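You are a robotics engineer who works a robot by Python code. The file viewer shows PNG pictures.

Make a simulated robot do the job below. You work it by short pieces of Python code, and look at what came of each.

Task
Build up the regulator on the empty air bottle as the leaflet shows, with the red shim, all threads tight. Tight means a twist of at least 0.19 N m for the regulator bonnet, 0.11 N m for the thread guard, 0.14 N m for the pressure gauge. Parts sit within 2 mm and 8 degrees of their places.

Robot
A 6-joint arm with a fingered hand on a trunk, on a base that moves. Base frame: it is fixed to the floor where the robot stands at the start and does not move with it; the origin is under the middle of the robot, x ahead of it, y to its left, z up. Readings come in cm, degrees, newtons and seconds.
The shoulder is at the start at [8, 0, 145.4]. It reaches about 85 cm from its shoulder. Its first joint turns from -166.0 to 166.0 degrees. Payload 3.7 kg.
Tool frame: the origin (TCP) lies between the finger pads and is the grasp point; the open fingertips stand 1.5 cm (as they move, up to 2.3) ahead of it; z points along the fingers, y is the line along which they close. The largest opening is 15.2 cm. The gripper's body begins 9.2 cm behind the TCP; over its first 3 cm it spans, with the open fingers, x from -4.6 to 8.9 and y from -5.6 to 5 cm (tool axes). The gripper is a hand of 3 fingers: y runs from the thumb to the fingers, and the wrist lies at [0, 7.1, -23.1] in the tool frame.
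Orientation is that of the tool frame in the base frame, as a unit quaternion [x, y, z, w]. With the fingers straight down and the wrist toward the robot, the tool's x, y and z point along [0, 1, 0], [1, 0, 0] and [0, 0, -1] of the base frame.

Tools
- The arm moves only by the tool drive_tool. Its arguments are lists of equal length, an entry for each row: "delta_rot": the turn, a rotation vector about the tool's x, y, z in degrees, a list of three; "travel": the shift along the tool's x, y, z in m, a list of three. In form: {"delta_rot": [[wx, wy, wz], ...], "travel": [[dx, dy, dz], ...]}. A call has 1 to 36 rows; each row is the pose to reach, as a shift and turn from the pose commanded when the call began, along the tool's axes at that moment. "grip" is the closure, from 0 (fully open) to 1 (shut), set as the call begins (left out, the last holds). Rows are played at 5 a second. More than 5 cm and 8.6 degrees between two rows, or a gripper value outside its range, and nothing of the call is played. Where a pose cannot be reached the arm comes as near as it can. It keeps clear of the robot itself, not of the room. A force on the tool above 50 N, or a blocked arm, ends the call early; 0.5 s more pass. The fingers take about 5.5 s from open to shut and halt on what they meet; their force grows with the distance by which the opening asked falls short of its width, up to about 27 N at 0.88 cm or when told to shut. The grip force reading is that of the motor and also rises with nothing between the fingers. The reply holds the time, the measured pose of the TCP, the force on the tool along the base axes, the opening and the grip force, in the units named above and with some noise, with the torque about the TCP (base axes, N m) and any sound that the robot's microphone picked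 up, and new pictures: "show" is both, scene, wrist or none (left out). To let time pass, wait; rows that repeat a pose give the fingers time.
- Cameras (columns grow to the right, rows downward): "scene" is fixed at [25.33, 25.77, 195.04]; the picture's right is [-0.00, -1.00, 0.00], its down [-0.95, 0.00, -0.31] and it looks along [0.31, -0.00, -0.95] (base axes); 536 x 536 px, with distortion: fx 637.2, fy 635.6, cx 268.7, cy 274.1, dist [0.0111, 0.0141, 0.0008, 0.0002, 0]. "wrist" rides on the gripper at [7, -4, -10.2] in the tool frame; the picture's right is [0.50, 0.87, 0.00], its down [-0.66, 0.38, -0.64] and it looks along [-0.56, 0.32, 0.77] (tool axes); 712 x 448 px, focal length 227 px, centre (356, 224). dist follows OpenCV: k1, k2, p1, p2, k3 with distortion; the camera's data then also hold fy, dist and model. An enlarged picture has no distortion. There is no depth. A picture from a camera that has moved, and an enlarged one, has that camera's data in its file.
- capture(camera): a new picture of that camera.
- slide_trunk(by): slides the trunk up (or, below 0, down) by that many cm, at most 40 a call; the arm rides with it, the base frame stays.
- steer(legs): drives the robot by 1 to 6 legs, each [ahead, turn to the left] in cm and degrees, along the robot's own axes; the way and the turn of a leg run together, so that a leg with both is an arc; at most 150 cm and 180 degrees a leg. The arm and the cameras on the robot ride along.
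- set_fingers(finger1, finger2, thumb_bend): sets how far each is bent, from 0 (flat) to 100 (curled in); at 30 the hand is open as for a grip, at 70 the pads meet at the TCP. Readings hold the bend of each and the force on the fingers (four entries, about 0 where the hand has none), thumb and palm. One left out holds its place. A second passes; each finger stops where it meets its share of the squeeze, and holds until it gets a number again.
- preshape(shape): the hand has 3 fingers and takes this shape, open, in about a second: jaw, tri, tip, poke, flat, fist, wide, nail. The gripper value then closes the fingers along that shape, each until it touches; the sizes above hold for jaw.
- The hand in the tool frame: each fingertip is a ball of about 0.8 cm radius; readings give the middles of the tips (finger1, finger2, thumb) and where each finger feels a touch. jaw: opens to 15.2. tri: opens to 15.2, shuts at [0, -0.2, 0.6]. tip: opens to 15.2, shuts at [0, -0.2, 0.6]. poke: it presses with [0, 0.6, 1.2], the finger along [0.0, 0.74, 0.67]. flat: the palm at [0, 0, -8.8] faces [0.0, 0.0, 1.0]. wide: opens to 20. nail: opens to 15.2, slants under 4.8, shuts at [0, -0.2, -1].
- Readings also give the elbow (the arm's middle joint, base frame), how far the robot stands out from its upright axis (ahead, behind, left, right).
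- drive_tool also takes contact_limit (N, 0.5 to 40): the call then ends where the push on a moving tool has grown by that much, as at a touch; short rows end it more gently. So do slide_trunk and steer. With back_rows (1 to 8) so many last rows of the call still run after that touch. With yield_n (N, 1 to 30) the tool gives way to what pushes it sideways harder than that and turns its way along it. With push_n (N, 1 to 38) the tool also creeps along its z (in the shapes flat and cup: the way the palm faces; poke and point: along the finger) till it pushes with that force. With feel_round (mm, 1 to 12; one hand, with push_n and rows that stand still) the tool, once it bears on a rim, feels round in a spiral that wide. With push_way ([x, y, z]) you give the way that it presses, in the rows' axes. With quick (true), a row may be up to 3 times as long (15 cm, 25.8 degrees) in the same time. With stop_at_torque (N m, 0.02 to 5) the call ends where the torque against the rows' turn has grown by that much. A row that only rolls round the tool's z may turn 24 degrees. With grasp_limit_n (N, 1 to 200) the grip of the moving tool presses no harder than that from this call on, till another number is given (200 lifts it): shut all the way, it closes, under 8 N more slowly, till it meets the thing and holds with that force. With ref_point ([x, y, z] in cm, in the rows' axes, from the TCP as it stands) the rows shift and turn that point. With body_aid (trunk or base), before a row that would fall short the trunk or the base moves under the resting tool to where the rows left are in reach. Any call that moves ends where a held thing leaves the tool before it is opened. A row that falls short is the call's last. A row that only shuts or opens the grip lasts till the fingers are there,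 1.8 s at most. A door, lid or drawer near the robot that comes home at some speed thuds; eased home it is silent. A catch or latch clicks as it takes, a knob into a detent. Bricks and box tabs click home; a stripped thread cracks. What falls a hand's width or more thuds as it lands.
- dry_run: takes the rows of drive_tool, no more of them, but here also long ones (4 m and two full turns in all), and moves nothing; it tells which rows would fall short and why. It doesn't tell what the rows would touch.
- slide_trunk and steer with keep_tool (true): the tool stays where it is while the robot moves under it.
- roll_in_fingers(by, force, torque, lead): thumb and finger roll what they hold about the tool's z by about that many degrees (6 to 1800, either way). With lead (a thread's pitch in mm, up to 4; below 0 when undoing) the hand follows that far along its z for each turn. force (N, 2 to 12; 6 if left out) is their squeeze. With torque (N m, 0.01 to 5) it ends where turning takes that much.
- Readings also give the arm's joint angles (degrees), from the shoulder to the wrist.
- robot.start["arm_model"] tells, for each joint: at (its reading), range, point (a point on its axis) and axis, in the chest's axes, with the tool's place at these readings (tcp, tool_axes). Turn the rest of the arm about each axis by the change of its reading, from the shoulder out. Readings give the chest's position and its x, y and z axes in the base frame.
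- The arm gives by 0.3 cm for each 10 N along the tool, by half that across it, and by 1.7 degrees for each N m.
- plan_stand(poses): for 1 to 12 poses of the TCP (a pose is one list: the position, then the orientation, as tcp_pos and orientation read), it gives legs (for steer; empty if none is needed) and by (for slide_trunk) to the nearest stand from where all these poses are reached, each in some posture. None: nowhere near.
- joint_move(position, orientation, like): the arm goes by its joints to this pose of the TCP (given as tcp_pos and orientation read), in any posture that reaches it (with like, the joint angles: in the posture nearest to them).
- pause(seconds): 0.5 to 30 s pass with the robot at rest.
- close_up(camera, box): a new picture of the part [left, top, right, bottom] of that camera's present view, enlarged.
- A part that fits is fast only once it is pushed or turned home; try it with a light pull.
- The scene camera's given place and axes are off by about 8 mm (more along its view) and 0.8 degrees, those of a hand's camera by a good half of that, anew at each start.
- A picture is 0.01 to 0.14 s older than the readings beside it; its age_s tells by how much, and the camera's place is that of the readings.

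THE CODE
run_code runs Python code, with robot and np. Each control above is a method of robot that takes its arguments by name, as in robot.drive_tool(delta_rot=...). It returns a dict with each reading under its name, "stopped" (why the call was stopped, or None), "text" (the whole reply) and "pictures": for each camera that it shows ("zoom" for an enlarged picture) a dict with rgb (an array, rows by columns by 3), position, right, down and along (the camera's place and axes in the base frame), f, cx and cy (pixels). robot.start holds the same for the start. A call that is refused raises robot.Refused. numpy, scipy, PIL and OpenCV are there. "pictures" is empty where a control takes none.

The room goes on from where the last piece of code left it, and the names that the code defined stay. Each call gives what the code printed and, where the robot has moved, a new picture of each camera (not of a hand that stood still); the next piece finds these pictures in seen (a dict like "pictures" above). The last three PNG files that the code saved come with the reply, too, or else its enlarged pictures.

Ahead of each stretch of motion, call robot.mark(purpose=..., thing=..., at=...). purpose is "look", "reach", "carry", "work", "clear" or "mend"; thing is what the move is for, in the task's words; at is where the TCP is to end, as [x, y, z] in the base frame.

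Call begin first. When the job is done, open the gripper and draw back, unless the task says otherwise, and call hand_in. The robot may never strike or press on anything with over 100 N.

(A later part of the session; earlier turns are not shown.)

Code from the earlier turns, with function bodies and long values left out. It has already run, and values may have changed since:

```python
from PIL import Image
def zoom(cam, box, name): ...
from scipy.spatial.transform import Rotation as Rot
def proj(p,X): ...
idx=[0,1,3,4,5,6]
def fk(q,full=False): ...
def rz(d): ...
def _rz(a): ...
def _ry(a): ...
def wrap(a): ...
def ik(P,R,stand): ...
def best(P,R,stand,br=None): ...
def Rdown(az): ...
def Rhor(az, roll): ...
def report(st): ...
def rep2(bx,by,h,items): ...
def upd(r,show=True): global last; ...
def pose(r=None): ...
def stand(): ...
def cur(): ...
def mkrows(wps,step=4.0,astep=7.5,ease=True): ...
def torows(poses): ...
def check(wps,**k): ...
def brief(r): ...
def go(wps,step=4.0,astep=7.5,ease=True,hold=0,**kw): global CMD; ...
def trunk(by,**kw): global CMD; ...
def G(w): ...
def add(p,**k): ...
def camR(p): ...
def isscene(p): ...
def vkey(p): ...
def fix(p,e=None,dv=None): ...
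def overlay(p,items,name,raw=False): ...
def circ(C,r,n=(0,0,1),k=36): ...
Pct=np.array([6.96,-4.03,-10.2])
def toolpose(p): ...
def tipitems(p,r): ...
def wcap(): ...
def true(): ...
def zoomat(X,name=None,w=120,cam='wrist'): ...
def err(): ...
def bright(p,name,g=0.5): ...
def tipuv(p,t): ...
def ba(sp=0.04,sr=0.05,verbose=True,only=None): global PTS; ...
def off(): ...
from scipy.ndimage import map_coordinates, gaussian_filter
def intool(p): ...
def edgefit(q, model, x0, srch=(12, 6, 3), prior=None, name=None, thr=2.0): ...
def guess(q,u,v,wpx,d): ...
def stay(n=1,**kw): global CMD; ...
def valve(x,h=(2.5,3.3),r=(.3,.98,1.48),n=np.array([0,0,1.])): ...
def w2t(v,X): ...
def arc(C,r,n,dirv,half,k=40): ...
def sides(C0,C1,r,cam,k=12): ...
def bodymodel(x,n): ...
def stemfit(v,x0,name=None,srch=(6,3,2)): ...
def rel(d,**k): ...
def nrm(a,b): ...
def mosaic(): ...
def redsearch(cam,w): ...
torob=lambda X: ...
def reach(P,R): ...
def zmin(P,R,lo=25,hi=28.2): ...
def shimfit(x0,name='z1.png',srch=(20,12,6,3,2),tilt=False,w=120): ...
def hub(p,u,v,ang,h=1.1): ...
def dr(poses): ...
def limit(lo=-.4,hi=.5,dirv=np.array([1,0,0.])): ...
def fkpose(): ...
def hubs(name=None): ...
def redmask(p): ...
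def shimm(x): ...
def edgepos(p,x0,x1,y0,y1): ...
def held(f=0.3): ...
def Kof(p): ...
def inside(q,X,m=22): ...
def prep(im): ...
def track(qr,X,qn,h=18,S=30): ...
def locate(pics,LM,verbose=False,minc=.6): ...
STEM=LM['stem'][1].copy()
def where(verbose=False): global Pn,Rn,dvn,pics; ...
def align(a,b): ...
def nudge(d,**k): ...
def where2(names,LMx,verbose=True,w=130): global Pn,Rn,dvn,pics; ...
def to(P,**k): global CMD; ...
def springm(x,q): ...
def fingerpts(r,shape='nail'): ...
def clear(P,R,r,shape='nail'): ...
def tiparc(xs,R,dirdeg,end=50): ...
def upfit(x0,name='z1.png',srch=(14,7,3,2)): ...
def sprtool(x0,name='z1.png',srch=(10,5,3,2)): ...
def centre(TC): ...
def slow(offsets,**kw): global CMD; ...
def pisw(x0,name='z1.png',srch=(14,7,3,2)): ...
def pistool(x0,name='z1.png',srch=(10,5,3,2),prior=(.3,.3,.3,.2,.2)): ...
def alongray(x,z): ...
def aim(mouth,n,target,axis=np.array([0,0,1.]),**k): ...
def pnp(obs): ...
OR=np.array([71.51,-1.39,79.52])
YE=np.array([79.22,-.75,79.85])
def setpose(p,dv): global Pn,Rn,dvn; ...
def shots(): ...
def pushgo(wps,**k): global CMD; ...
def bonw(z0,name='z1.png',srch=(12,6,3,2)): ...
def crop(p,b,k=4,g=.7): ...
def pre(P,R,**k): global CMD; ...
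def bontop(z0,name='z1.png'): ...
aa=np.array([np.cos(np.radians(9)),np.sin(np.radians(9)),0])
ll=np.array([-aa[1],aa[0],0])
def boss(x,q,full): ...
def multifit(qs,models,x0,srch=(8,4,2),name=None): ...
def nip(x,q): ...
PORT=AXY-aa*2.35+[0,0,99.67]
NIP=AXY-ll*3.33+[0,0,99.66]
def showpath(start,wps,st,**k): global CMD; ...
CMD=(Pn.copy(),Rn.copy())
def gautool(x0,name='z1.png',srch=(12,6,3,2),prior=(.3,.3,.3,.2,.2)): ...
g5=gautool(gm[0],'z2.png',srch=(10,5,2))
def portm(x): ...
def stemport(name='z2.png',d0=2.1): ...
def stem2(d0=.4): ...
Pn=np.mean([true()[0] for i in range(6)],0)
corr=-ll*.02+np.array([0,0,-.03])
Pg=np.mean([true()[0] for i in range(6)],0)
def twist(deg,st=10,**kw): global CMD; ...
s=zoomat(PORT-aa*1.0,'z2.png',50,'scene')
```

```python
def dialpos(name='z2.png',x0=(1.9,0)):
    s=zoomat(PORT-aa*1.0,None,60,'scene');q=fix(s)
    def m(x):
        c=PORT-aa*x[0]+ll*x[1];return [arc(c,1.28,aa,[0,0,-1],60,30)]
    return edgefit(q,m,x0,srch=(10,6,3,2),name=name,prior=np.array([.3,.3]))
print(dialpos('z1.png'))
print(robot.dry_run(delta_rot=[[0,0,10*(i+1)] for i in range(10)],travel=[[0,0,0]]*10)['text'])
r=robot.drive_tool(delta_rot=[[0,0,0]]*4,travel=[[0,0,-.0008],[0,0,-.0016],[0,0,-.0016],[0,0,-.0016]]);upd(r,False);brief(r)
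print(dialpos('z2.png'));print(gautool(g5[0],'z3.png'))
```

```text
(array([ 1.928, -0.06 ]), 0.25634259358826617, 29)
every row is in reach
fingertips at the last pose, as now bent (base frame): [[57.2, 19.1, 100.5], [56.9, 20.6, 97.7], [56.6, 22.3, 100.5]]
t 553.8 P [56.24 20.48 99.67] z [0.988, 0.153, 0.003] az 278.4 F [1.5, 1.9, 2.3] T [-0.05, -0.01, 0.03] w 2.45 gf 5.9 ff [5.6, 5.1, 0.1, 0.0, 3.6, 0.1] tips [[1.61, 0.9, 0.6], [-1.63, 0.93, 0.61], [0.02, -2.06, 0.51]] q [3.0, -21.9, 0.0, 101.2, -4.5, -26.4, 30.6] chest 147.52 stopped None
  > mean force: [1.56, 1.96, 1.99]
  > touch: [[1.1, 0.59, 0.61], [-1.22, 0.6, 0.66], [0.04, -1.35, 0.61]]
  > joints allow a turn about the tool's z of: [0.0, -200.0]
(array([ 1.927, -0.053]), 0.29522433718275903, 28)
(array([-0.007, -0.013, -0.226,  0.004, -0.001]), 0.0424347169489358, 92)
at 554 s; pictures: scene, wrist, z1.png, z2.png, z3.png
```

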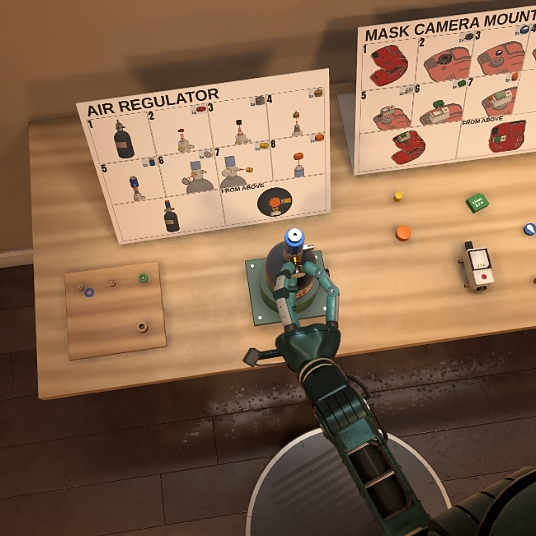

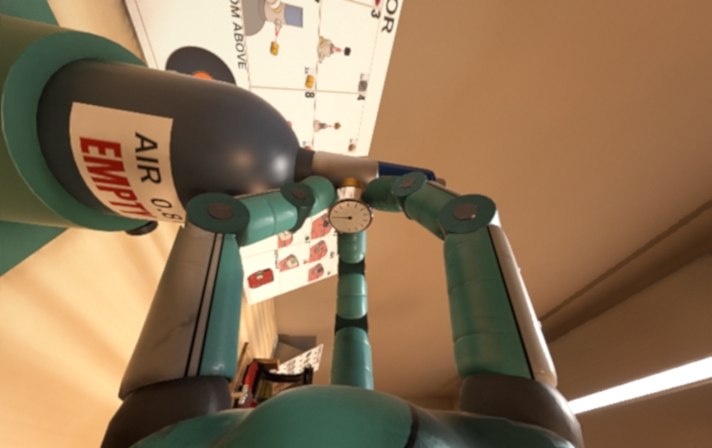

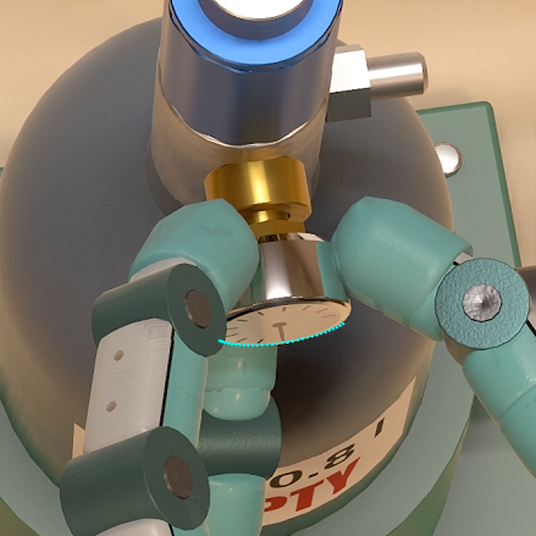

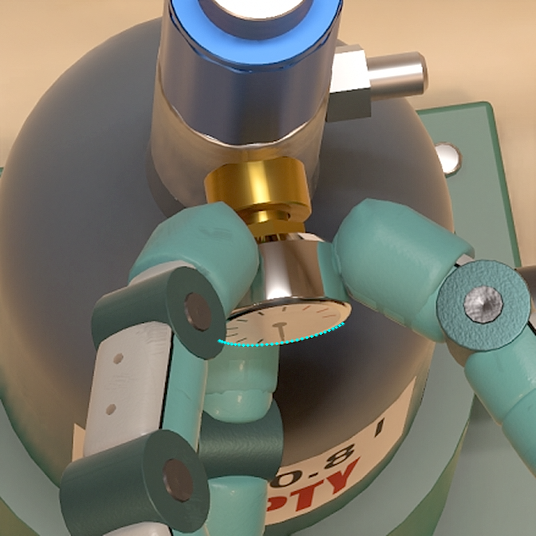

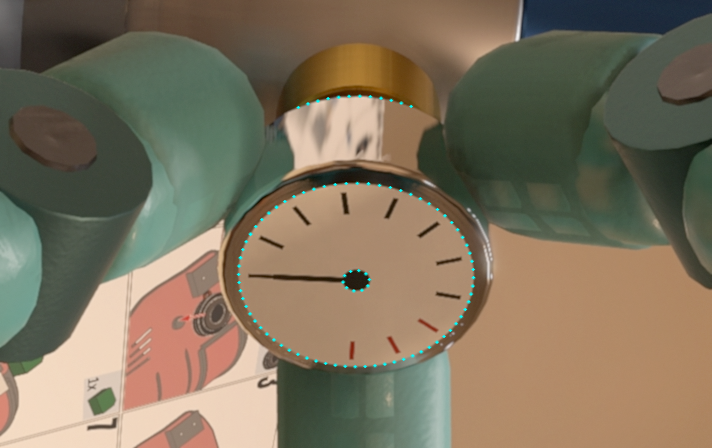

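```python
def prof(deg,st):
    n=int(np.ceil(abs(deg)/st-1.0));w=np.r_[.5,np.ones(n),.5];return np.cumsum(w)/w.sum()
def stroke(deg,w,dz=0,st=15,lat=(0,0),**kw):
    global CMD
    f=np.r_[0,prof(deg,st)]
    r=robot.drive_tool(delta_rot=[[0,0,float(deg*x)] for x in f],travel=[[float(lat[0]*x/100),float(lat[1]*x/100),float(dz*x/100)] for x in f],grip=G(w),**kw);upd(r,False);brief(r);CMD=None
    return r
stroke(-155,3.7)
print(dialpos('z2.png'));print(gautool(g5[0],'z3.png'))
```

```text
t 557.7 P [56.22 20.43 99.56] z [0.988, 0.154, -0.001] az 98.9 F [0.5, 1.0, -0.8] T [0.0, 0.01, 0.04] w 3.77 gf 0.0 ff [0.1, 0.1, 0.0, 0.0, 0.1, 0.0] tips [[2.37, 1.32, 0.59], [-2.29, 1.29, 0.62], [0.03, -2.58, 0.58]] q [-18.5, -5.0, 0.0, 57.6, -122.8, -92.3, 3.9] chest 147.52 stopped None
  > joints allow a turn about the tool's z of: [160.0, -50.0]
(array([1.929, 0.05 ]), 0.2551422990803014, 30)
(array([-0.106, -0.005, -0.112,  0.014, -0.006]), 0.24221745684667795, 92)
at 558 s; pictures: scene, wrist, z2.png, z3.png
```

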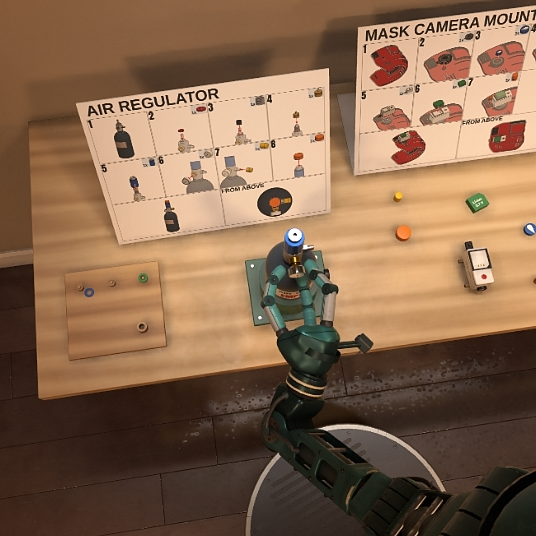

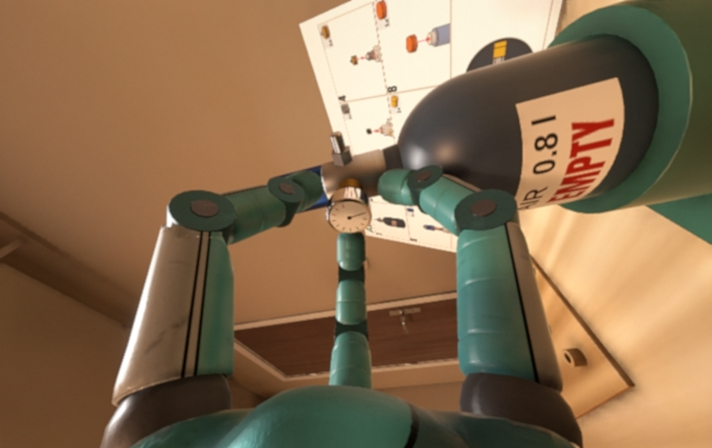

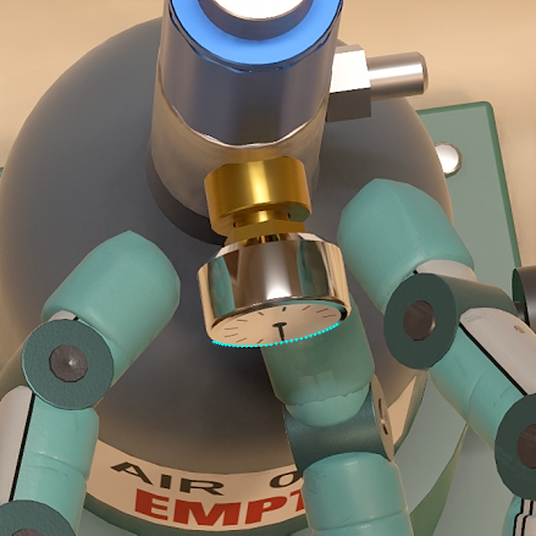

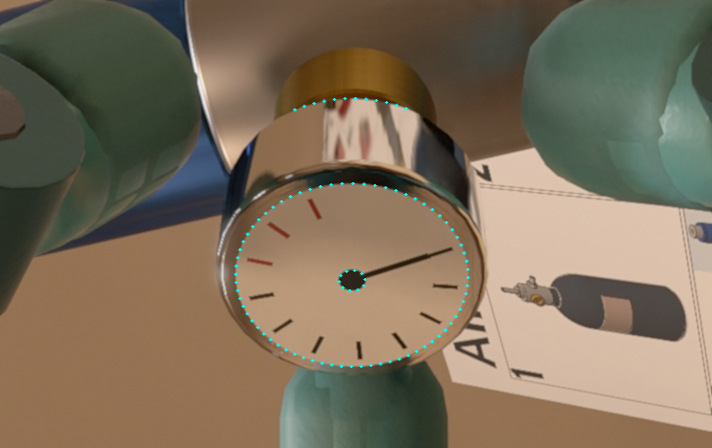

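```python
def stroke(deg,w,dz=0,st=15,shift=(0,0,0),**kw):
    global CMD
    f=np.r_[0,prof(deg,st)];R=pose()[1];s0=R.T@np.array(shift,float)
    r=robot.drive_tool(delta_rot=[[0,0,float(deg*x)] for x in f],travel=[((s0+[0,0,dz*x])/100).tolist() for x in f],grip=G(w),**kw);upd(r,False);brief(r);CMD=None
    return r
def rollnow():
    R=pose()[1];return np.degrees(Rot.from_matrix(Rhor(9,0).T@R).as_rotvec())[2]
r=stroke(150,2.0,dz=.04,st=13,shift=ll*.06+[0,0,.03],grasp_limit_n=8,stop_at_torque=.13)
print(rollnow());print(dialpos('z2.png'));print(gautool(g5[0],'z3.png'))
```

```text
t 561.5 P [56.14 20.52 99.68] z [0.989, 0.151, 0.002] az 278.2 F [0.8, -1.6, 2.7] T [-0.01, -0.05, 0.0] w 2.58 gf 8.0 ff [5.2, 6.6, 0.1, 0.1, 5.2, 0.0] tips [[1.59, 0.89, 0.52], [-1.57, 0.82, 0.46], [0.01, -1.85, 0.55]] q [0.6, -21.6, 0.0, 101.4, -14.0, -29.1, 37.1] chest 147.5 stopped None
  > touch: [[1.1, 0.6, 0.5], [-1.12, 0.5, 0.48], [-0.01, -1.36, 0.46]]
  > joints allow a turn about the tool's z of: [10.0, -200.0]
15.210530832445128
(array([ 1.887, -0.072]), 0.264177628050271, 30)
(array([-0.032, -0.04 , -0.171,  0.   , -0.001]), 0.22921375880170336, 92)
at 561 s; pictures: scene, wrist, z2.png, z3.png
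```

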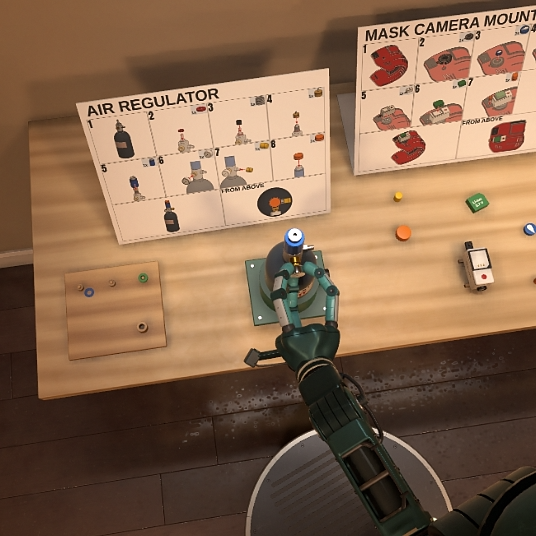

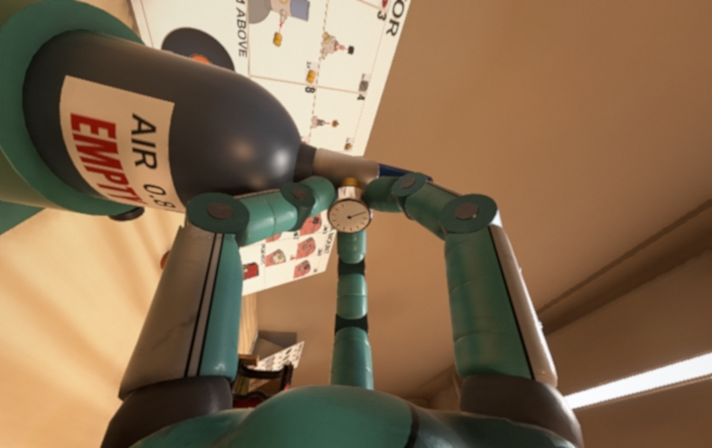

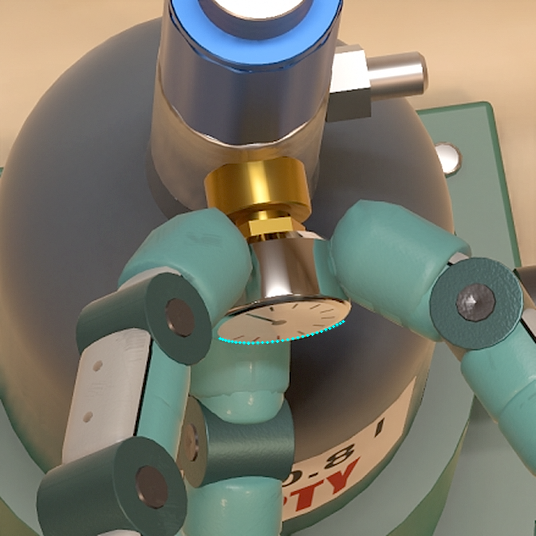

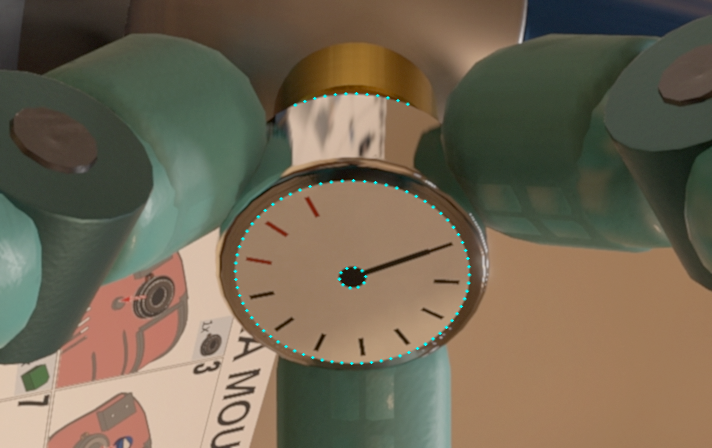

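```python
def needle():
    P,R=true();v=zoomat(P+R@[0,0,.6],None,120);q=intool(v);g=gautool(g5[0],None)[0]
    im=gaussian_filter(q['rgb'].mean(2),1);t=np.radians(np.arange(0,360,.5));val=0
    for rr in (.25,.35,.45,.55,.65):
        uv=proj(q,g[:3]+rr*np.c_[np.cos(t),np.sin(t),0*t]);val=val+map_coordinates(im,[uv[:,1],uv[:,0]],order=1)
    a=np.degrees(t[np.argmin(gaussian_filter(val,3,mode='wrap'))]);return round(a,1),round((a+rollnow())%360,1),g
dp=1.887
print(needle())
for i in range(3):
    r=stroke(-135-rollnow(),3.7)
    if r['stopped']: break
    n0=needle()
    r=stroke(150,2.0,dz=.04,st=13,grasp_limit_n=8,stop_at_torque=.13)
    n1=needle();dp=dialpos('z2.png',(dp-.04,0))[0][0];print('needle',n0,n1,'dial',dp)
    if r['stopped'] or abs((n1[0]-n0[0]+180)%360-180)>12: break
```

```text
(np.float64(37.0), np.float64(52.2), array([-0.032, -0.04 , -0.17 ,  0.   , -0.001]))
t 565.3 P [56.16 20.57 99.4 ] z [0.988, 0.157, -0.001] az 99.1 F [-0.8, -0.7, 0.2] T [0.02, -0.01, 0.0] w 3.56 gf 0.0 ff [0.0, 0.1, 0.1, 0.0, 0.0, 0.0] tips [[2.35, 1.27, 0.63], [-2.26, 1.37, 0.6], [0.01, -2.61, 0.53]] q [-18.4, -4.8, 0.0, 57.1, -123.1, -92.2, 4.0] chest 147.5 stopped None
  > joints allow a turn about the tool's z of: [160.0, -50.0]
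t 569.0 P [56.28 20.57 99.71] z [0.988, 0.154, 0.003] az 278.2 F [1.1, 0.5, 2.2] T [-0.02, -0.04, 0.0] w 2.29 gf 7.9 ff [6.4, 6.3, 0.1, 0.0, 5.0, 0.1] tips [[1.6, 0.93, 0.66], [-1.65, 1.06, 0.54], [0.03, -1.91, 0.56]] q [0.6, -21.5, 0.0, 101.3, -14.4, -29.2, 37.0] chest 147.5 stopped None
  > touch: [[1.17, 0.6, 0.68], [-1.18, 0.62, 0.55], [0.01, -1.29, 0.48]]
  > joints allow a turn about the tool's z of: [10.0, -200.0]
needle (np.float64(187.0), np.float64(51.7), array([-0.06 , -0.121, -0.162,  0.012, -0.004])) (np.float64(180.0), np.float64(194.7), array([-0.062, -0.022, -0.205,  0.003, -0.   ])) dial 1.8511196851394625
t 572.7 P [56.24 20.6  99.53] z [0.988, 0.152, -0.002] az 98.9 F [-0.2, -0.5, 0.6] T [0.02, -0.02, -0.02] w 3.8 gf 0.0 ff [0.0, 0.0, 0.0, 0.1, 0.0, 0.0] tips [[2.27, 1.34, 0.61], [-2.3, 1.32, 0.59], [0.05, -2.62, 0.64]] q [-18.6, -4.8, 0.0, 57.4, -122.8, -92.3, 3.6] chest 147.5 stopped None
  > joints allow a turn about the tool's z of: [160.0, -50.0]
t 576.5 P [56.29 20.67 99.61] z [0.989, 0.147, -0.002] az 279.0 F [0.2, 0.0, 2.3] T [0.01, -0.01, 0.01] w 2.63 gf 8.1 ff [5.3, 5.7, 0.0, 0.0, 5.0, 0.0] tips [[1.62, 0.9, 0.55], [-1.61, 1.06, 0.49], [-0.04, -1.97, 0.44]] q [0.6, -21.5, 0.0, 101.6, -13.6, -29.6, 36.7] chest 147.45 stopped None
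  > touch: [[1.03, 0.61, 0.41], [-1.02, 0.58, 0.49], [0.02, -1.24, 0.54]]
  > joints allow a turn about the tool's z of: [10.0, -200.0]
needle (np.float64(330.0), np.float64(194.8), array([-0.056, -0.088, -0.147,  0.016, -0.004])) (np.float64(327.5), np.float64(342.7), array([-0.05 , -0.026, -0.202, -0.002, -0.005])) dial 1.814778953610865
t 580.4 P [56.28 20.51 99.7 ] z [0.988, 0.153, 0.0] az 98.8 F [-1.1, -0.1, -0.3] T [-0.01, -0.01, 0.0] w 3.6 gf 0.0 ff [0.0, 0.1, 0.0, 0.0, 0.0, 0.0] tips [[2.36, 1.29, 0.59], [-2.26, 1.3, 0.8], [0.01, -2.61, 0.52]] q [-18.1, -4.8, 0.0, 57.5, -123.3, -92.1, 4.0] chest 147.45 stopped None
  > joints allow a turn about the tool's z of: [160.0, -50.0]
t 584.3 P [56.42 20.67 99.48] z [0.989, 0.147, 0.004] az 277.6 F [1.4, 1.2, 1.0] T [0.0, 0.01, -0.02] w 2.21 gf 8.0 ff [5.7, 6.8, 0.0, 0.0, 5.9, 0.0] tips [[1.63, 0.9, 0.45], [-1.69, 0.99, 0.6], [-0.05, -1.8, 0.7]] q [0.6, -21.4, 0.0, 101.0, -14.5, -28.9, 37.1] chest 147.45 stopped None
  > touch: [[1.09, 0.68, 0.66], [-1.12, 0.7, 0.6], [-0.06, -1.15, 0.6]]
  > joints allow a turn about the tool's z of: [10.0, -200.0]
needle (np.float64(118.0), np.float64(342.8), array([-0.042,  0.081, -0.18 ,  0.012, -0.008])) (np.float64(104.5), np.float64(119.2), array([ 0.069, -0.129, -0.434,  0.059, -0.085])) dial 1.7785178437215137
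at 584 s; pictures: scene, wrist, z2.png
```

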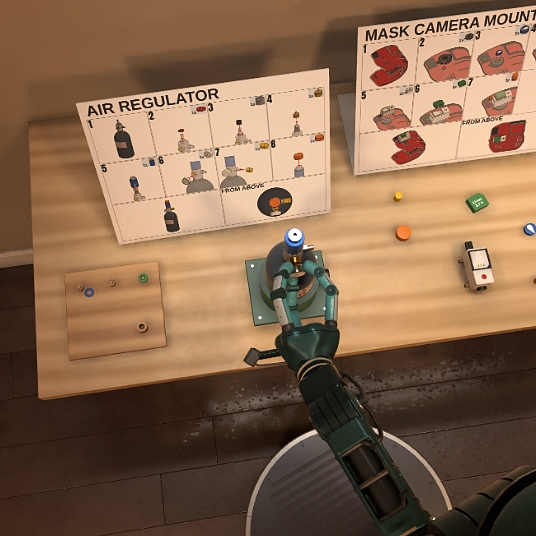

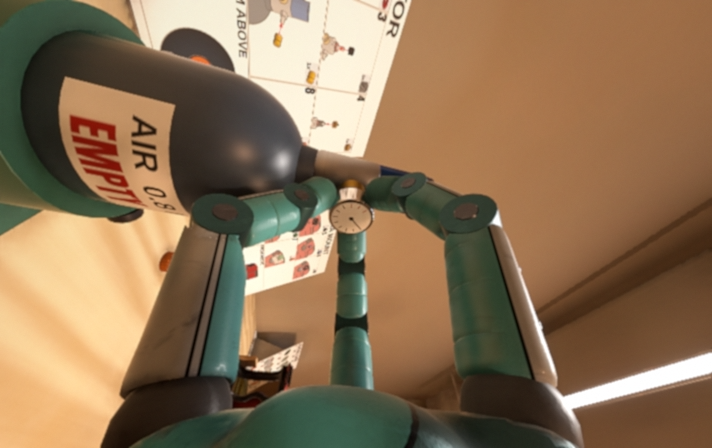

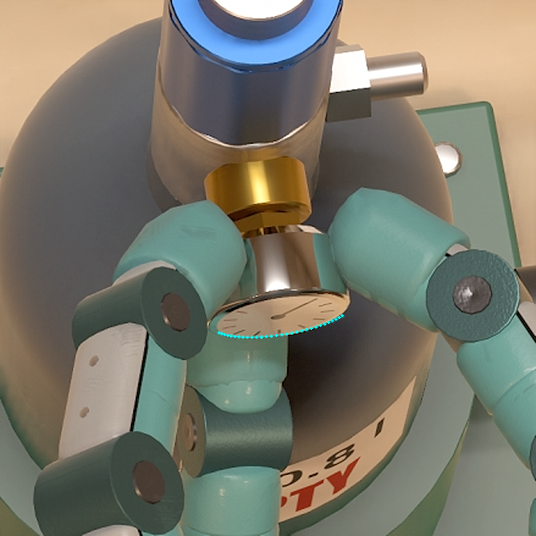

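```python
print(gautool([-.04,-.02,-.25,0,0],'z3.png',prior=(.3,.3,.3,.02,.02)))
s=zoomat(PORT-aa*.6,None,36,'scene');bright(s,'z2.png',.6)
```

```text
(array([-0.041,  0.076, -0.203,  0.003,  0.001]), 0.155066024590305, 92)
at 584 s; pictures: z3.png, z2.png
```

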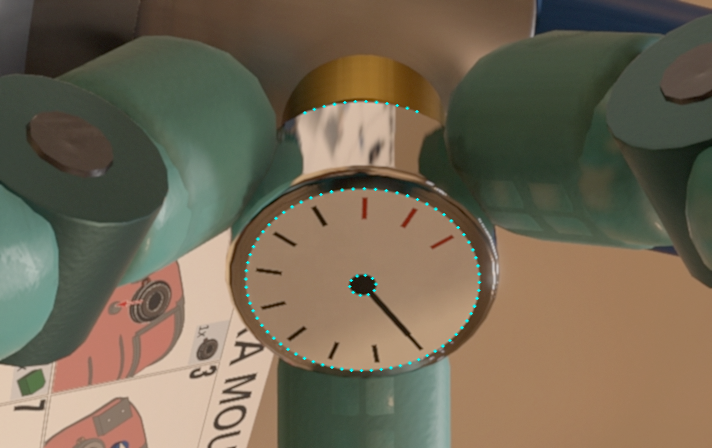

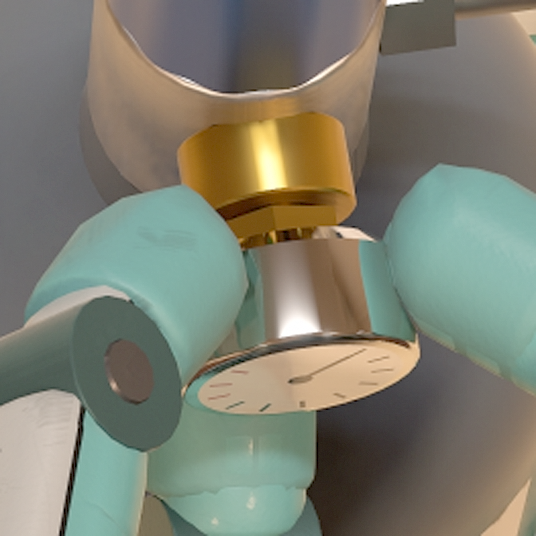

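```python
def needle():
    P,R=true();v=zoomat(P+R@[0,0,.6],None,120);q=intool(v);g=gautool([-.04,-.02,-.2,0,0],None,srch=(16,10,6,3,2),prior=(.3,.3,.1,.01,.01))[0]
    im=gaussian_filter(q['rgb'].mean(2),1);t=np.radians(np.arange(0,360,.5));val=0
    for rr in (.25,.35,.45,.55,.65):
        uv=proj(q,g[:3]+rr*np.c_[np.cos(t),np.sin(t),0*t]);val=val+map_coordinates(im,[uv[:,1],uv[:,0]],order=1)
    a=np.degrees(t[np.argmin(gaussian_filter(val,3,mode='wrap'))]);return round(float(a),1),round(float(a+rollnow())%360,1),g
for i in range(3):
    r=stroke(-135-rollnow(),3.7)
    if r['stopped']: break
    n0=needle()
    r=stroke(150,2.0,dz=.035,st=12,grasp_limit_n=8,stop_at_torque=.12)
    n1=needle();dp0=dp;dp=dialpos('z2.png',(dp-.04,0))[0][0];print('needle',n0,n1,'dial',dp)
    if r['stopped'] or abs((n1[0]-n0[0]+180)%360-180)>18: break
```

```text
t 588.1 P [56.42 20.69 99.45] z [0.988, 0.153, -0.004] az 99.0 F [-0.1, -0.3, 0.5] T [-0.03, 0.0, 0.01] w 3.71 gf 0.2 ff [0.0, 0.0, 0.1, 0.0, 0.0, 0.0] tips [[2.3, 1.26, 0.63], [-2.23, 1.43, 0.71], [-0.02, -2.58, 0.57]] q [-18.5, -4.7, 0.0, 57.5, -122.7, -92.0, 3.8] chest 147.45 stopped None
  > joints allow a turn about the tool's z of: [160.0, -50.0]
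t 592.2 P [56.44 20.63 99.59] z [0.988, 0.155, -0.001] az 279.2 F [2.2, -0.6, 1.6] T [-0.01, -0.01, 0.01] w 2.56 gf 7.5 ff [5.2, 5.9, 0.1, 0.1, 5.0, 0.0] tips [[1.58, 1.0, 0.51], [-1.63, 0.92, 0.5], [-0.03, -1.99, 0.55]] q [1.3, -21.4, 0.0, 101.3, -12.2, -29.1, 35.1] chest 147.45 stopped None
  > touch: [[1.11, 0.6, 0.52], [-1.12, 0.69, 0.66], [0.1, -1.34, 0.5]]
  > joints allow a turn about the tool's z of: [10.0, -200.0]
needle (265.0, 130.1, array([-0.015, -0.079, -0.193,  0.016, -0.002])) (263.0, 278.2, array([-0.005,  0.013, -0.248,  0.004, -0.005])) dial 1.7407425641653576
t 596.1 P [56.3  20.5  99.44] z [0.989, 0.15, -0.005] az 98.9 F [0.0, -0.6, -0.1] T [0.01, 0.01, 0.02] w 3.59 gf 0.1 ff [0.1, 0.0, 0.1, 0.0, 0.0, 0.1] tips [[2.31, 1.32, 0.57], [-2.27, 1.34, 0.61], [0.0, -2.72, 0.62]] q [-18.3, -4.7, 0.0, 57.6, -123.0, -92.0, 3.3] chest 147.44 stopped None
  > joints allow a turn about the tool's z of: [160.0, -50.0]
t 599.9 P [56.49 20.63 99.62] z [0.988, 0.154, 0.004] az 278.0 F [-0.8, 0.0, 0.9] T [0.0, 0.0, 0.02] w 2.24 gf 6.1 ff [5.5, 5.4, 0.0, 0.0, 6.4, 0.0] tips [[1.56, 0.91, 0.63], [-1.7, 0.99, 0.58], [0.05, -1.78, 0.63]] q [1.1, -21.3, 0.0, 101.0, -13.2, -28.9, 35.6] chest 147.44 stopped None
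  > touch: [[1.14, 0.7, 0.6], [-1.23, 0.65, 0.52], [0.03, -1.29, 0.67]]
  > joints allow a turn about the tool's z of: [10.0, -200.0]
needle (54.0, 278.5, array([-0.011, -0.02 , -0.18 ,  0.017, -0.006])) (52.0, 66.7, array([-0.041,  0.048, -0.214,  0.005, -0.004])) dial 1.7037493158436428
t 603.5 P [56.46 20.66 99.45] z [0.988, 0.153, -0.003] az 99.0 F [-0.1, 0.2, -0.4] T [0.02, 0.01, 0.0] w 3.63 gf 0.0 ff [0.0, 0.0, 0.0, 0.1, 0.0, 0.0] tips [[2.23, 1.26, 0.63], [-2.29, 1.3, 0.65], [-0.03, -2.68, 0.58]] q [-18.3, -4.7, 0.0, 57.4, -122.8, -92.0, 3.9] chest 147.44 stopped None
  > joints allow a turn about the tool's z of: [160.0, -50.0]
t 607.4 P [56.41 20.65 99.46] z [0.989, 0.148, -0.003] az 98.4 F [-0.4, -0.8, 0.4] T [0.07, 0.0, -0.03] w 2.36 gf 8.1 ff [5.7, 6.3, 0.0, 0.0, 6.7, 0.0] tips [[1.51, 0.95, 0.5], [-1.63, 0.98, 0.51], [0.01, -1.94, 0.6]] q [-21.2, -12.5, 0.0, 86.8, -75.0, -75.2, 34.6] chest 147.44 stopped stopped in row 9: the torque grew by the amount asked; the commanded pose is now the measured one
  > touch: [[1.05, 0.55, 0.61], [-1.2, 0.54, 0.51], [0.02, -1.3, 0.63]]
  > joints allow a turn about the tool's z of: [90.0, -120.0]
  > stopped in row 9: the torque grew by the amount asked; the commanded pose is now the measured one
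needle (201.0, 65.9, array([-0.022, -0.096, -0.148,  0.013, -0.007])) (141.0, 79.7, array([-0.062, -0.003, -0.109,  0.008, -0.016])) dial 1.7545225570778604
at 607 s; pictures: scene, wrist, z2.png
```

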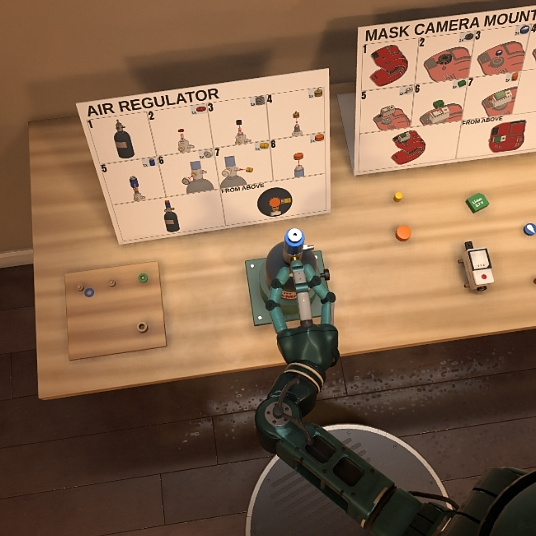

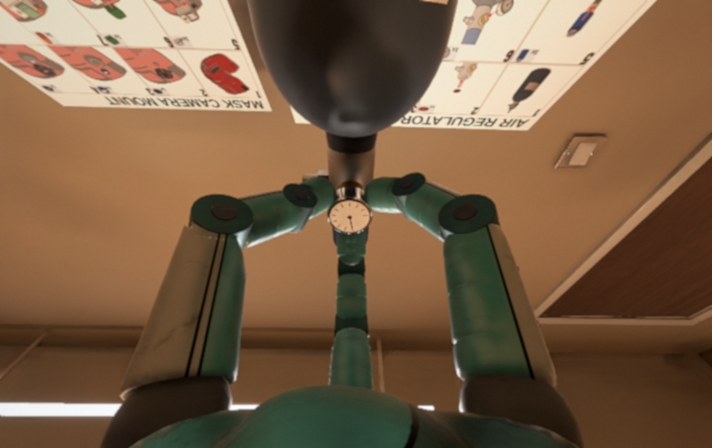

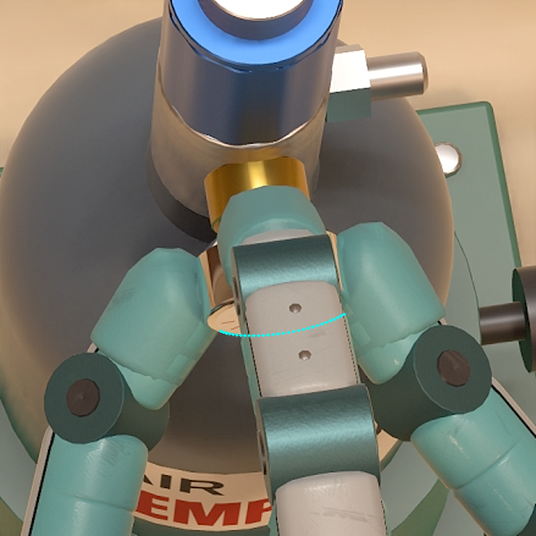

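```python
r=stay(3,grip=G(1.5),grasp_limit_n=18)
print(needle())
c=robot.capture(camera='wrist');print(c.keys());print(c['text'][:600])
```

```text
t 608.5 P [56.45 20.64 99.46] z [0.989, 0.149, -0.003] az 98.5 F [0.9, -1.1, 0.3] T [0.02, 0.02, 0.01] w 2.43 gf 18.2 ff [14.1, 14.9, 0.0, 0.0, 16.3, 0.0] tips [[1.51, 0.95, 0.55], [-1.55, 0.87, 0.42], [-0.02, -1.79, 0.5]] q [-21.1, -12.5, 0.0, 86.8, -75.0, -75.1, 34.6] chest 147.44 stopped None
  > mean force: [0.44, -0.54, 0.36]
  > touch: [[1.23, 0.59, 0.51], [-1.24, 0.62, 0.5], [0.0, -1.3, 0.51]]
  > joints allow a turn about the tool's z of: [90.0, -120.0]
(141.0, 79.8, array([-0.05 ,  0.009, -0.143,  0.008, -0.015]))
dict_keys(['stopped', 'text', 'taken', 'pictures'])
taken
at 608 s; pictures: scene, wrist, 1234_zoom.png, 1237_zoom.png
```

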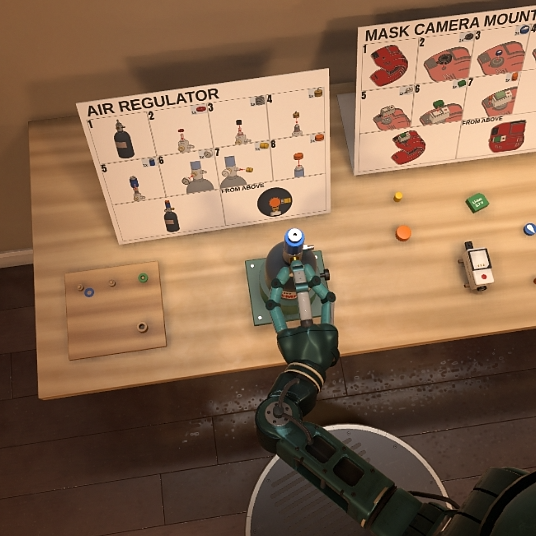

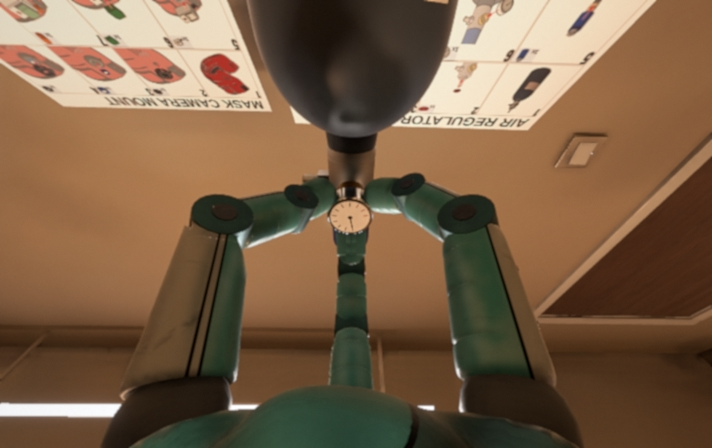

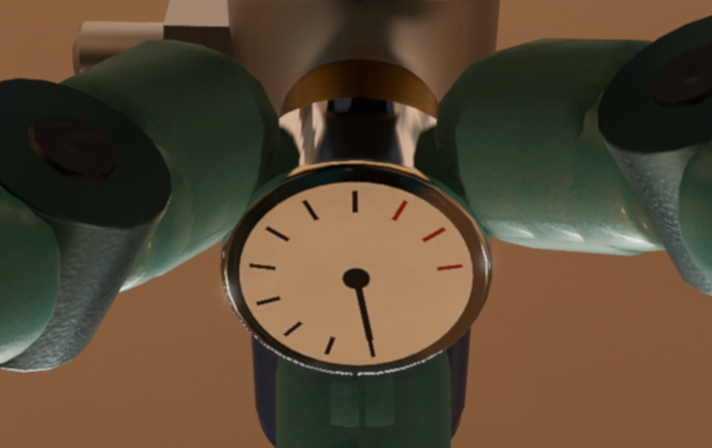

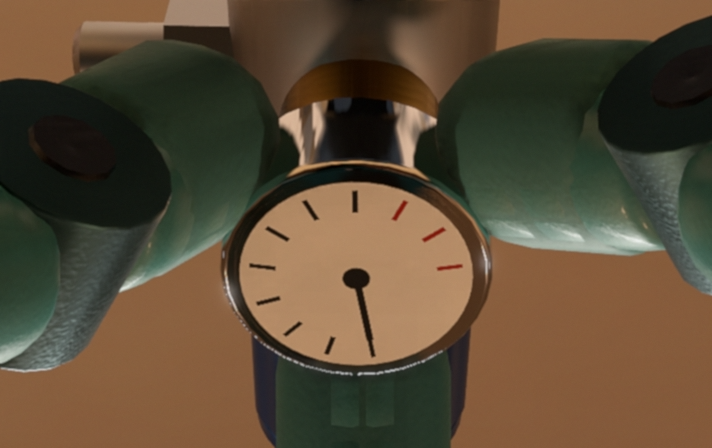

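```python
a0=rollnow()
r=twist(30,st=1.5,stop_at_torque=.21)
print(rollnow()-a0,needle())
Image.fromarray(zoomat(PORT-aa*1.0,None,120)['rgb']).save('z1.png')
```

```text
t 613.2 P [56.45 20.64 99.45] z [0.989, 0.151, -0.005] az 98.4 F [-0.1, 0.5, 1.0] T [-0.15, -0.02, 0.0] w 2.43 gf 17.6 ff [14.5, 15.5, 0.0, 0.1, 14.8, 0.1] tips [[1.51, 0.95, 0.55], [-1.55, 0.87, 0.42], [-0.02, -1.79, 0.5]] q [-19.0, -14.3, 0.0, 91.2, -67.6, -69.0, 39.0] chest 147.44 stopped stopped in row 10: the torque grew by the amount asked; the commanded pose is now the measured one
  > touch: [[1.16, 0.6, 0.52], [-1.18, 0.69, 0.49], [-0.09, -1.32, 0.5]]
  > joints allow a turn about the tool's z of: [80.0, -130.0]
  > stopped in row 10: the torque grew by the amount asked; the commanded pose is now the measured one
ahead,left,up 0.13854092007648344 -0.012227777714154892 0.11878936345280522 [ 0.989  0.15  -0.001]
12.711842199568594 (135.5, 87.0, array([-0.066,  0.039, -0.138,  0.006, -0.015]))
at 613 s; pictures: scene, wrist, z1.png
```

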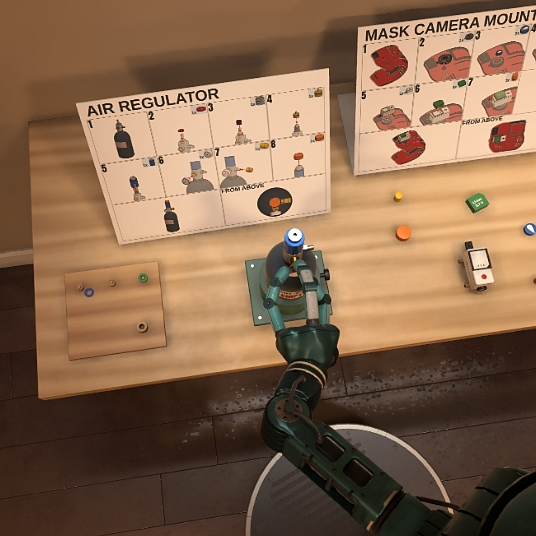

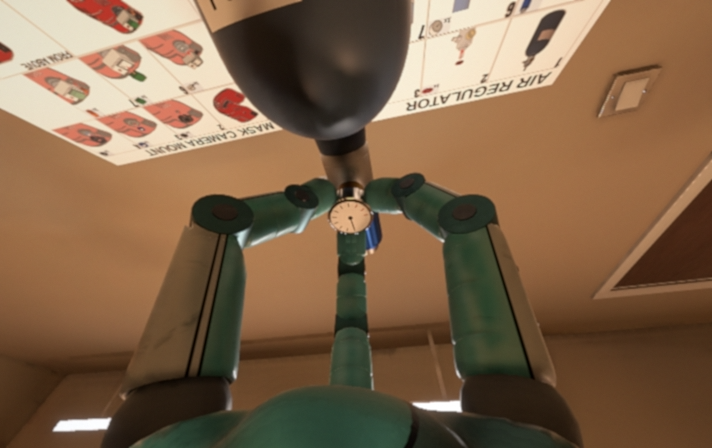

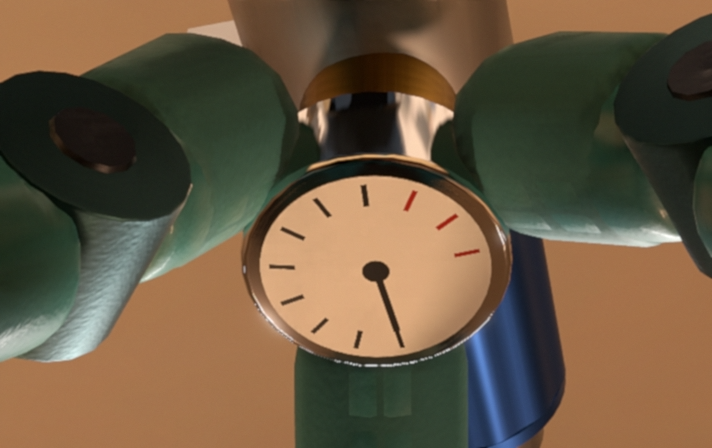

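```python
zoom('scene',[205,130,335,225],'z1.png');zoom('scene',[370,180,435,245],'z2.png');zoom('scene',[150,190,200,240],'z3.png')
```

```text
at 613 s; pictures: z1.png, z2.png, z3.png
```

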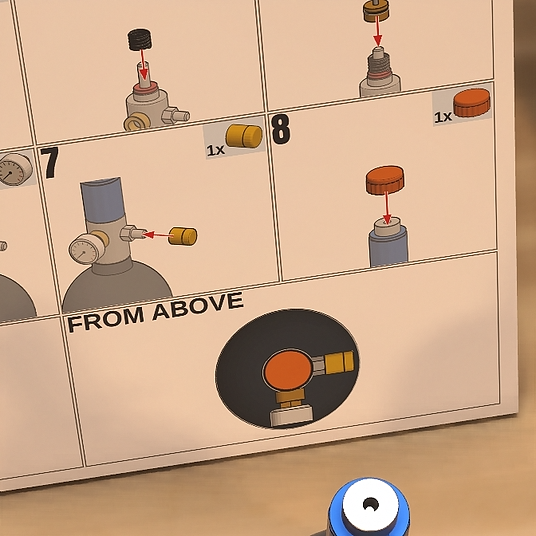

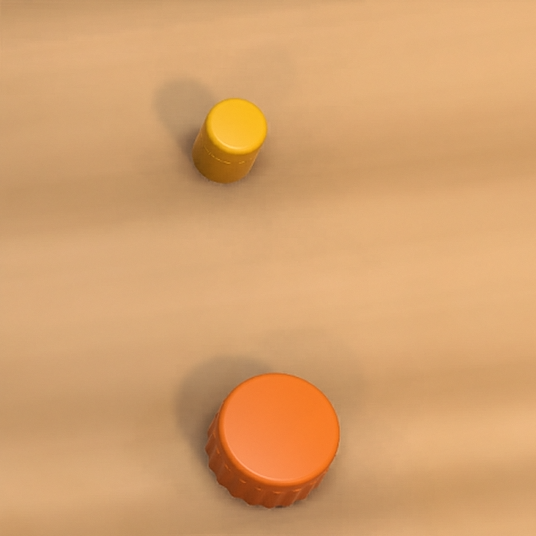

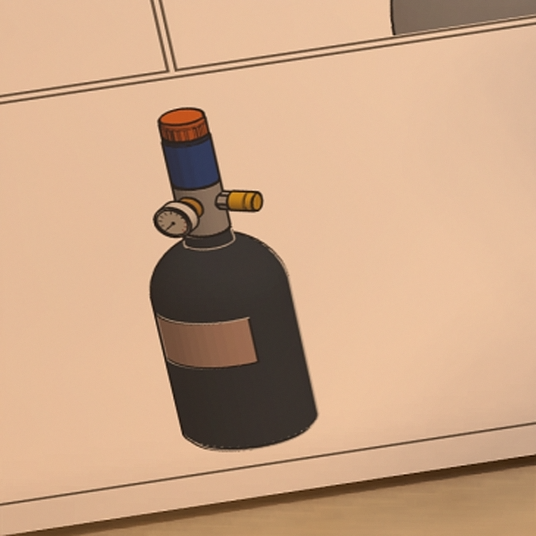

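```python
st=stand();print(st)
print([ (j['range']) for j in robot.start['arm_model']['joints']] if 'joints' in robot.start['arm_model'] else robot.start['arm_model'])
Pp=np.array([YE[0],YE[1],79.8])
for cz in (116,120,124,128,132,136):
    s_=(*st[:3],cz)
    print(cz,'pick',[(az,int(best(Pp,Rdown(az),s_,(1,1))[0])) for az in range(90,300,15) if best(Pp,Rdown(az),s_,(1,1))[0]>0])
for cz in (120,124,128,132,136,140,144,147):
    s_=(*st[:3],cz)
    print(cz,'nip',[(ro,int(best(NIP-ll*1.,Rhor(99,ro),s_,(1,1))[0])) for ro in range(0,360,15) if best(NIP-ll*1.,Rhor(99,ro),s_,(1,1))[0]>0])
```

```text
(12.93, 3.51, np.float64(30.126520595008433), 147.44)
{'at': [-64.56, 36.73, 0.0, 64.56, 39.78, -114.88, 77.47], 'range': [[-164.0, 164.0], [-66.0, 124.0], [0.0, 0.0], [2.0, 147.0], [-164.0, 164.0], [-115.0, 55.0], [-172.0, 172.0]], 'point': [[8.0, -0.02, 9.83], [8.0, -0.02, 0.01], [10.63, 5.51, -8.2], [17.98, 20.95, -25.25], [21.8, 28.99, -27.04], [29.3, 44.75, -23.56], [24.8, 44.75, -28.92]], 'axis': [[0.0, 0.0002, -1.0], [0.903, -0.4296, -0.0001], [0.0, 0.0, 0.0], [0.903, -0.4296, -0.0001], [0.4213, 0.8855, 0.196], [0.7478, -0.2169, -0.6275], [-0.6428, 0.0002, -0.7661]], 'slides': [False, False, False, False, False, False, False], 'tcp': [22.23, 44.75, -46.61], 'tool_axes': [[0.0001, 1.0, 0.0002], [1.0, -0.0001, 0.0], [0.0, 0.0002, -1.0]]}
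116 pick [(105, 27), (120, 31), (135, 31), (150, 15), (180, 0), (195, 16), (210, 32), (225, 31), (240, 27)]
120 pick [(105, 28), (120, 37), (135, 34), (150, 17), (165, 0), (180, 1), (195, 18), (210, 35), (225, 37), (240, 27)]
124 pick [(120, 32), (135, 38), (150, 20), (165, 1), (180, 2), (195, 21), (210, 39), (225, 31)]
128 pick [(135, 29), (150, 24), (165, 2), (180, 3), (195, 25), (210, 28)]
132 pick [(165, 5), (180, 6)]
136 pick []
120 nip [(165, 1), (180, 11), (195, 20), (210, 28), (225, 13), (255, 5), (270, 22), (285, 27), (300, 19), (315, 10), (330, 1)]
124 nip [(180, 4), (195, 15), (210, 24), (225, 21), (240, 4), (270, 14), (285, 28), (300, 21), (315, 13), (330, 4)]
128 nip [(195, 8), (210, 18), (225, 27), (240, 12), (270, 6), (285, 22), (300, 24), (315, 16), (330, 8), (345, 0)]
132 nip [(195, 0), (210, 12), (225, 22), (240, 21), (255, 4), (285, 14), (300, 27), (315, 20), (330, 12), (345, 4)]
136 nip [(0, 2), (225, 17), (240, 26), (255, 13), (285, 5), (300, 21), (315, 24), (330, 17), (345, 9)]
140 nip [(0, 9), (15, 4), (30, 3), (240, 20), (255, 25), (270, 6), (300, 12), (315, 27), (330, 22), (345, 15)]
144 nip [(0, 18), (270, 22), (285, 1), (300, 1), (315, 17), (330, 28), (345, 23)]
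147 nip [(315, 6), (330, 21), (345, 20)]
at 613 s; pictures: none, as the robot has not moved
```

```python
s_=(*st[:3],124)
def pq(P,R,s_):
    m,q,_=best(P,R,s_,(1,1));return int(m),None if q is None else np.round(q[idx]).astype(int).tolist()
for az in (120,135,150,195,210,225): print('pick',az,pq(Pp,Rdown(az),s_),pq(Pp+[0,0,12],Rdown(az),s_),'cam',Pp+Rdown(az)@Pct,'guard',pq(OR,Rdown(az),s_))
for ro in (195,210,225,270,285,300): print('nip',ro,pq(NIP-ll,Rhor(99,ro),s_),pq(NIP-ll*7,Rhor(99,ro),s_),'cam',NIP-ll+Rhor(99,ro)@Pct)
for cz in (147,140,132,124):
    for ro in (-48,-90,-130): print(cz,ro,pq(PORT-aa*7,Rhor(9,ro),(*st[:3],cz)))
for az in (120,135,150,165,200,215,232,245,258,270): print('top',az,pq([*STEM[:2],108],Rdown(az),(*st[:3],147.5)))
```

```text
pick 120 (32, [32, 54, 34, -36, -69, -115]) (26, [32, 56, 56, -33, -89, -129]) cam [75.207 -7.72  90.   ] guard (30, [33, 34, 73, -33, -84, -127])
pick 135 (38, [34, 49, 45, -28, -65, -133]) (28, [34, 53, 63, -25, -85, -143]) cam [77.148 -8.521 90.   ] guard (30, [35, 32, 78, -25, -79, -142])
pick 150 (20, [35, 46, 51, -18, -61, -152]) (13, [35, 51, 67, -16, -82, -158]) cam [79.23  -8.793 90.   ] guard (14, [37, 30, 81, -15, -74, -158])
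pick 195 (21, [41, 46, 51, 19, -62, 151]) (14, [41, 51, 67, 16, -82, 157]) cam [84.914 -6.43  90.   ] guard (19, [44, 31, 80, 18, -75, 153])
pick 210 (39, [43, 49, 45, 29, -65, 132]) (29, [43, 53, 63, 26, -85, 142]) cam [86.19  -4.763 90.   ] guard (34, [45, 33, 77, 28, -80, 137])
pick 225 (31, [44, 55, 33, 36, -69, 114]) (25, [44, 57, 56, 33, -89, 128]) cam [86.991 -2.822 90.   ] guard (28, [47, 35, 72, 35, -86, 123])
nip 195 (15, [48, 27, 65, 130, -100, 120]) (6, [54, 34, 53, 130, -108, 120]) cam [ 70.132   7.949 101.751]
nip 210 (24, [49, 24, 72, 124, -91, 135]) (16, [56, 30, 61, 125, -99, 135]) cam [70.405  7.992 99.67 ]
nip 225 (21, [50, 22, 79, 116, -84, 151]) (21, [57, 28, 68, 117, -91, 150]) cam [70.137  7.95  97.588]
nip 270 (14, [51, 20, 92, 86, -81, -158]) (10, [58, 25, 83, 89, -87, -161]) cam [66.442  7.364 92.7  ]
nip 285 (28, [51, 21, 95, 77, -86, -142]) (23, [58, 26, 86, 80, -92, -146]) cam [64.528  7.061 91.894]
nip 300 (21, [51, 23, 95, 70, -93, -127]) (17, [57, 28, 86, 73, -98, -133]) cam [62.472  6.736 91.617]
147 -48 (35, [-31, -21, 98, -66, -79, 44])
147 -90 (19, [-35, -15, 82, -88, -95, 23])
147 -130 (14, [-31, -12, 68, -113, -100, 1])
140 -48 (29, [-31, -24, 115, -64, -85, 31])
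140 -90 (19, [-35, -20, 102, -89, -96, 8])
140 -130 (21, [-31, -19, 91, -115, -93, -14])
132 -48 (14, [-31, -23, 132, -64, -93, 15])
132 -90 (19, [-35, -22, 121, -91, -96, -9])
132 -130 (28, [-31, -23, 112, -115, -86, -29])
124 -48 (0, [-31, -17, 147, -67, -102, -4])
124 -90 (10, [-35, -19, 137, -93, -95, -28])
124 -130 (17, [-31, -24, 129, -113, -79, -46])
top 120 (0, [2, 27, 99, -45, -116, -116])
top 135 (6, [2, 24, 104, -40, -109, -127])
top 150 (12, [4, 22, 108, -33, -102, -139])
top 165 (17, [5, 20, 111, -24, -97, -151])
top 200 (-6, [12, 18, 114, 1, -92, 179])
top 215 (6, [15, 18, 114, 13, -93, 165])
top 232 (17, [18, 20, 111, 24, -97, 151])
top 245 (13, [19, 21, 108, 32, -102, 141])
top 258 (8, [20, 23, 105, 39, -107, 130])
top 270 (2, [21, 25, 101, 43, -112, 121])
at 613 s; pictures: none, as the robot has not moved
```

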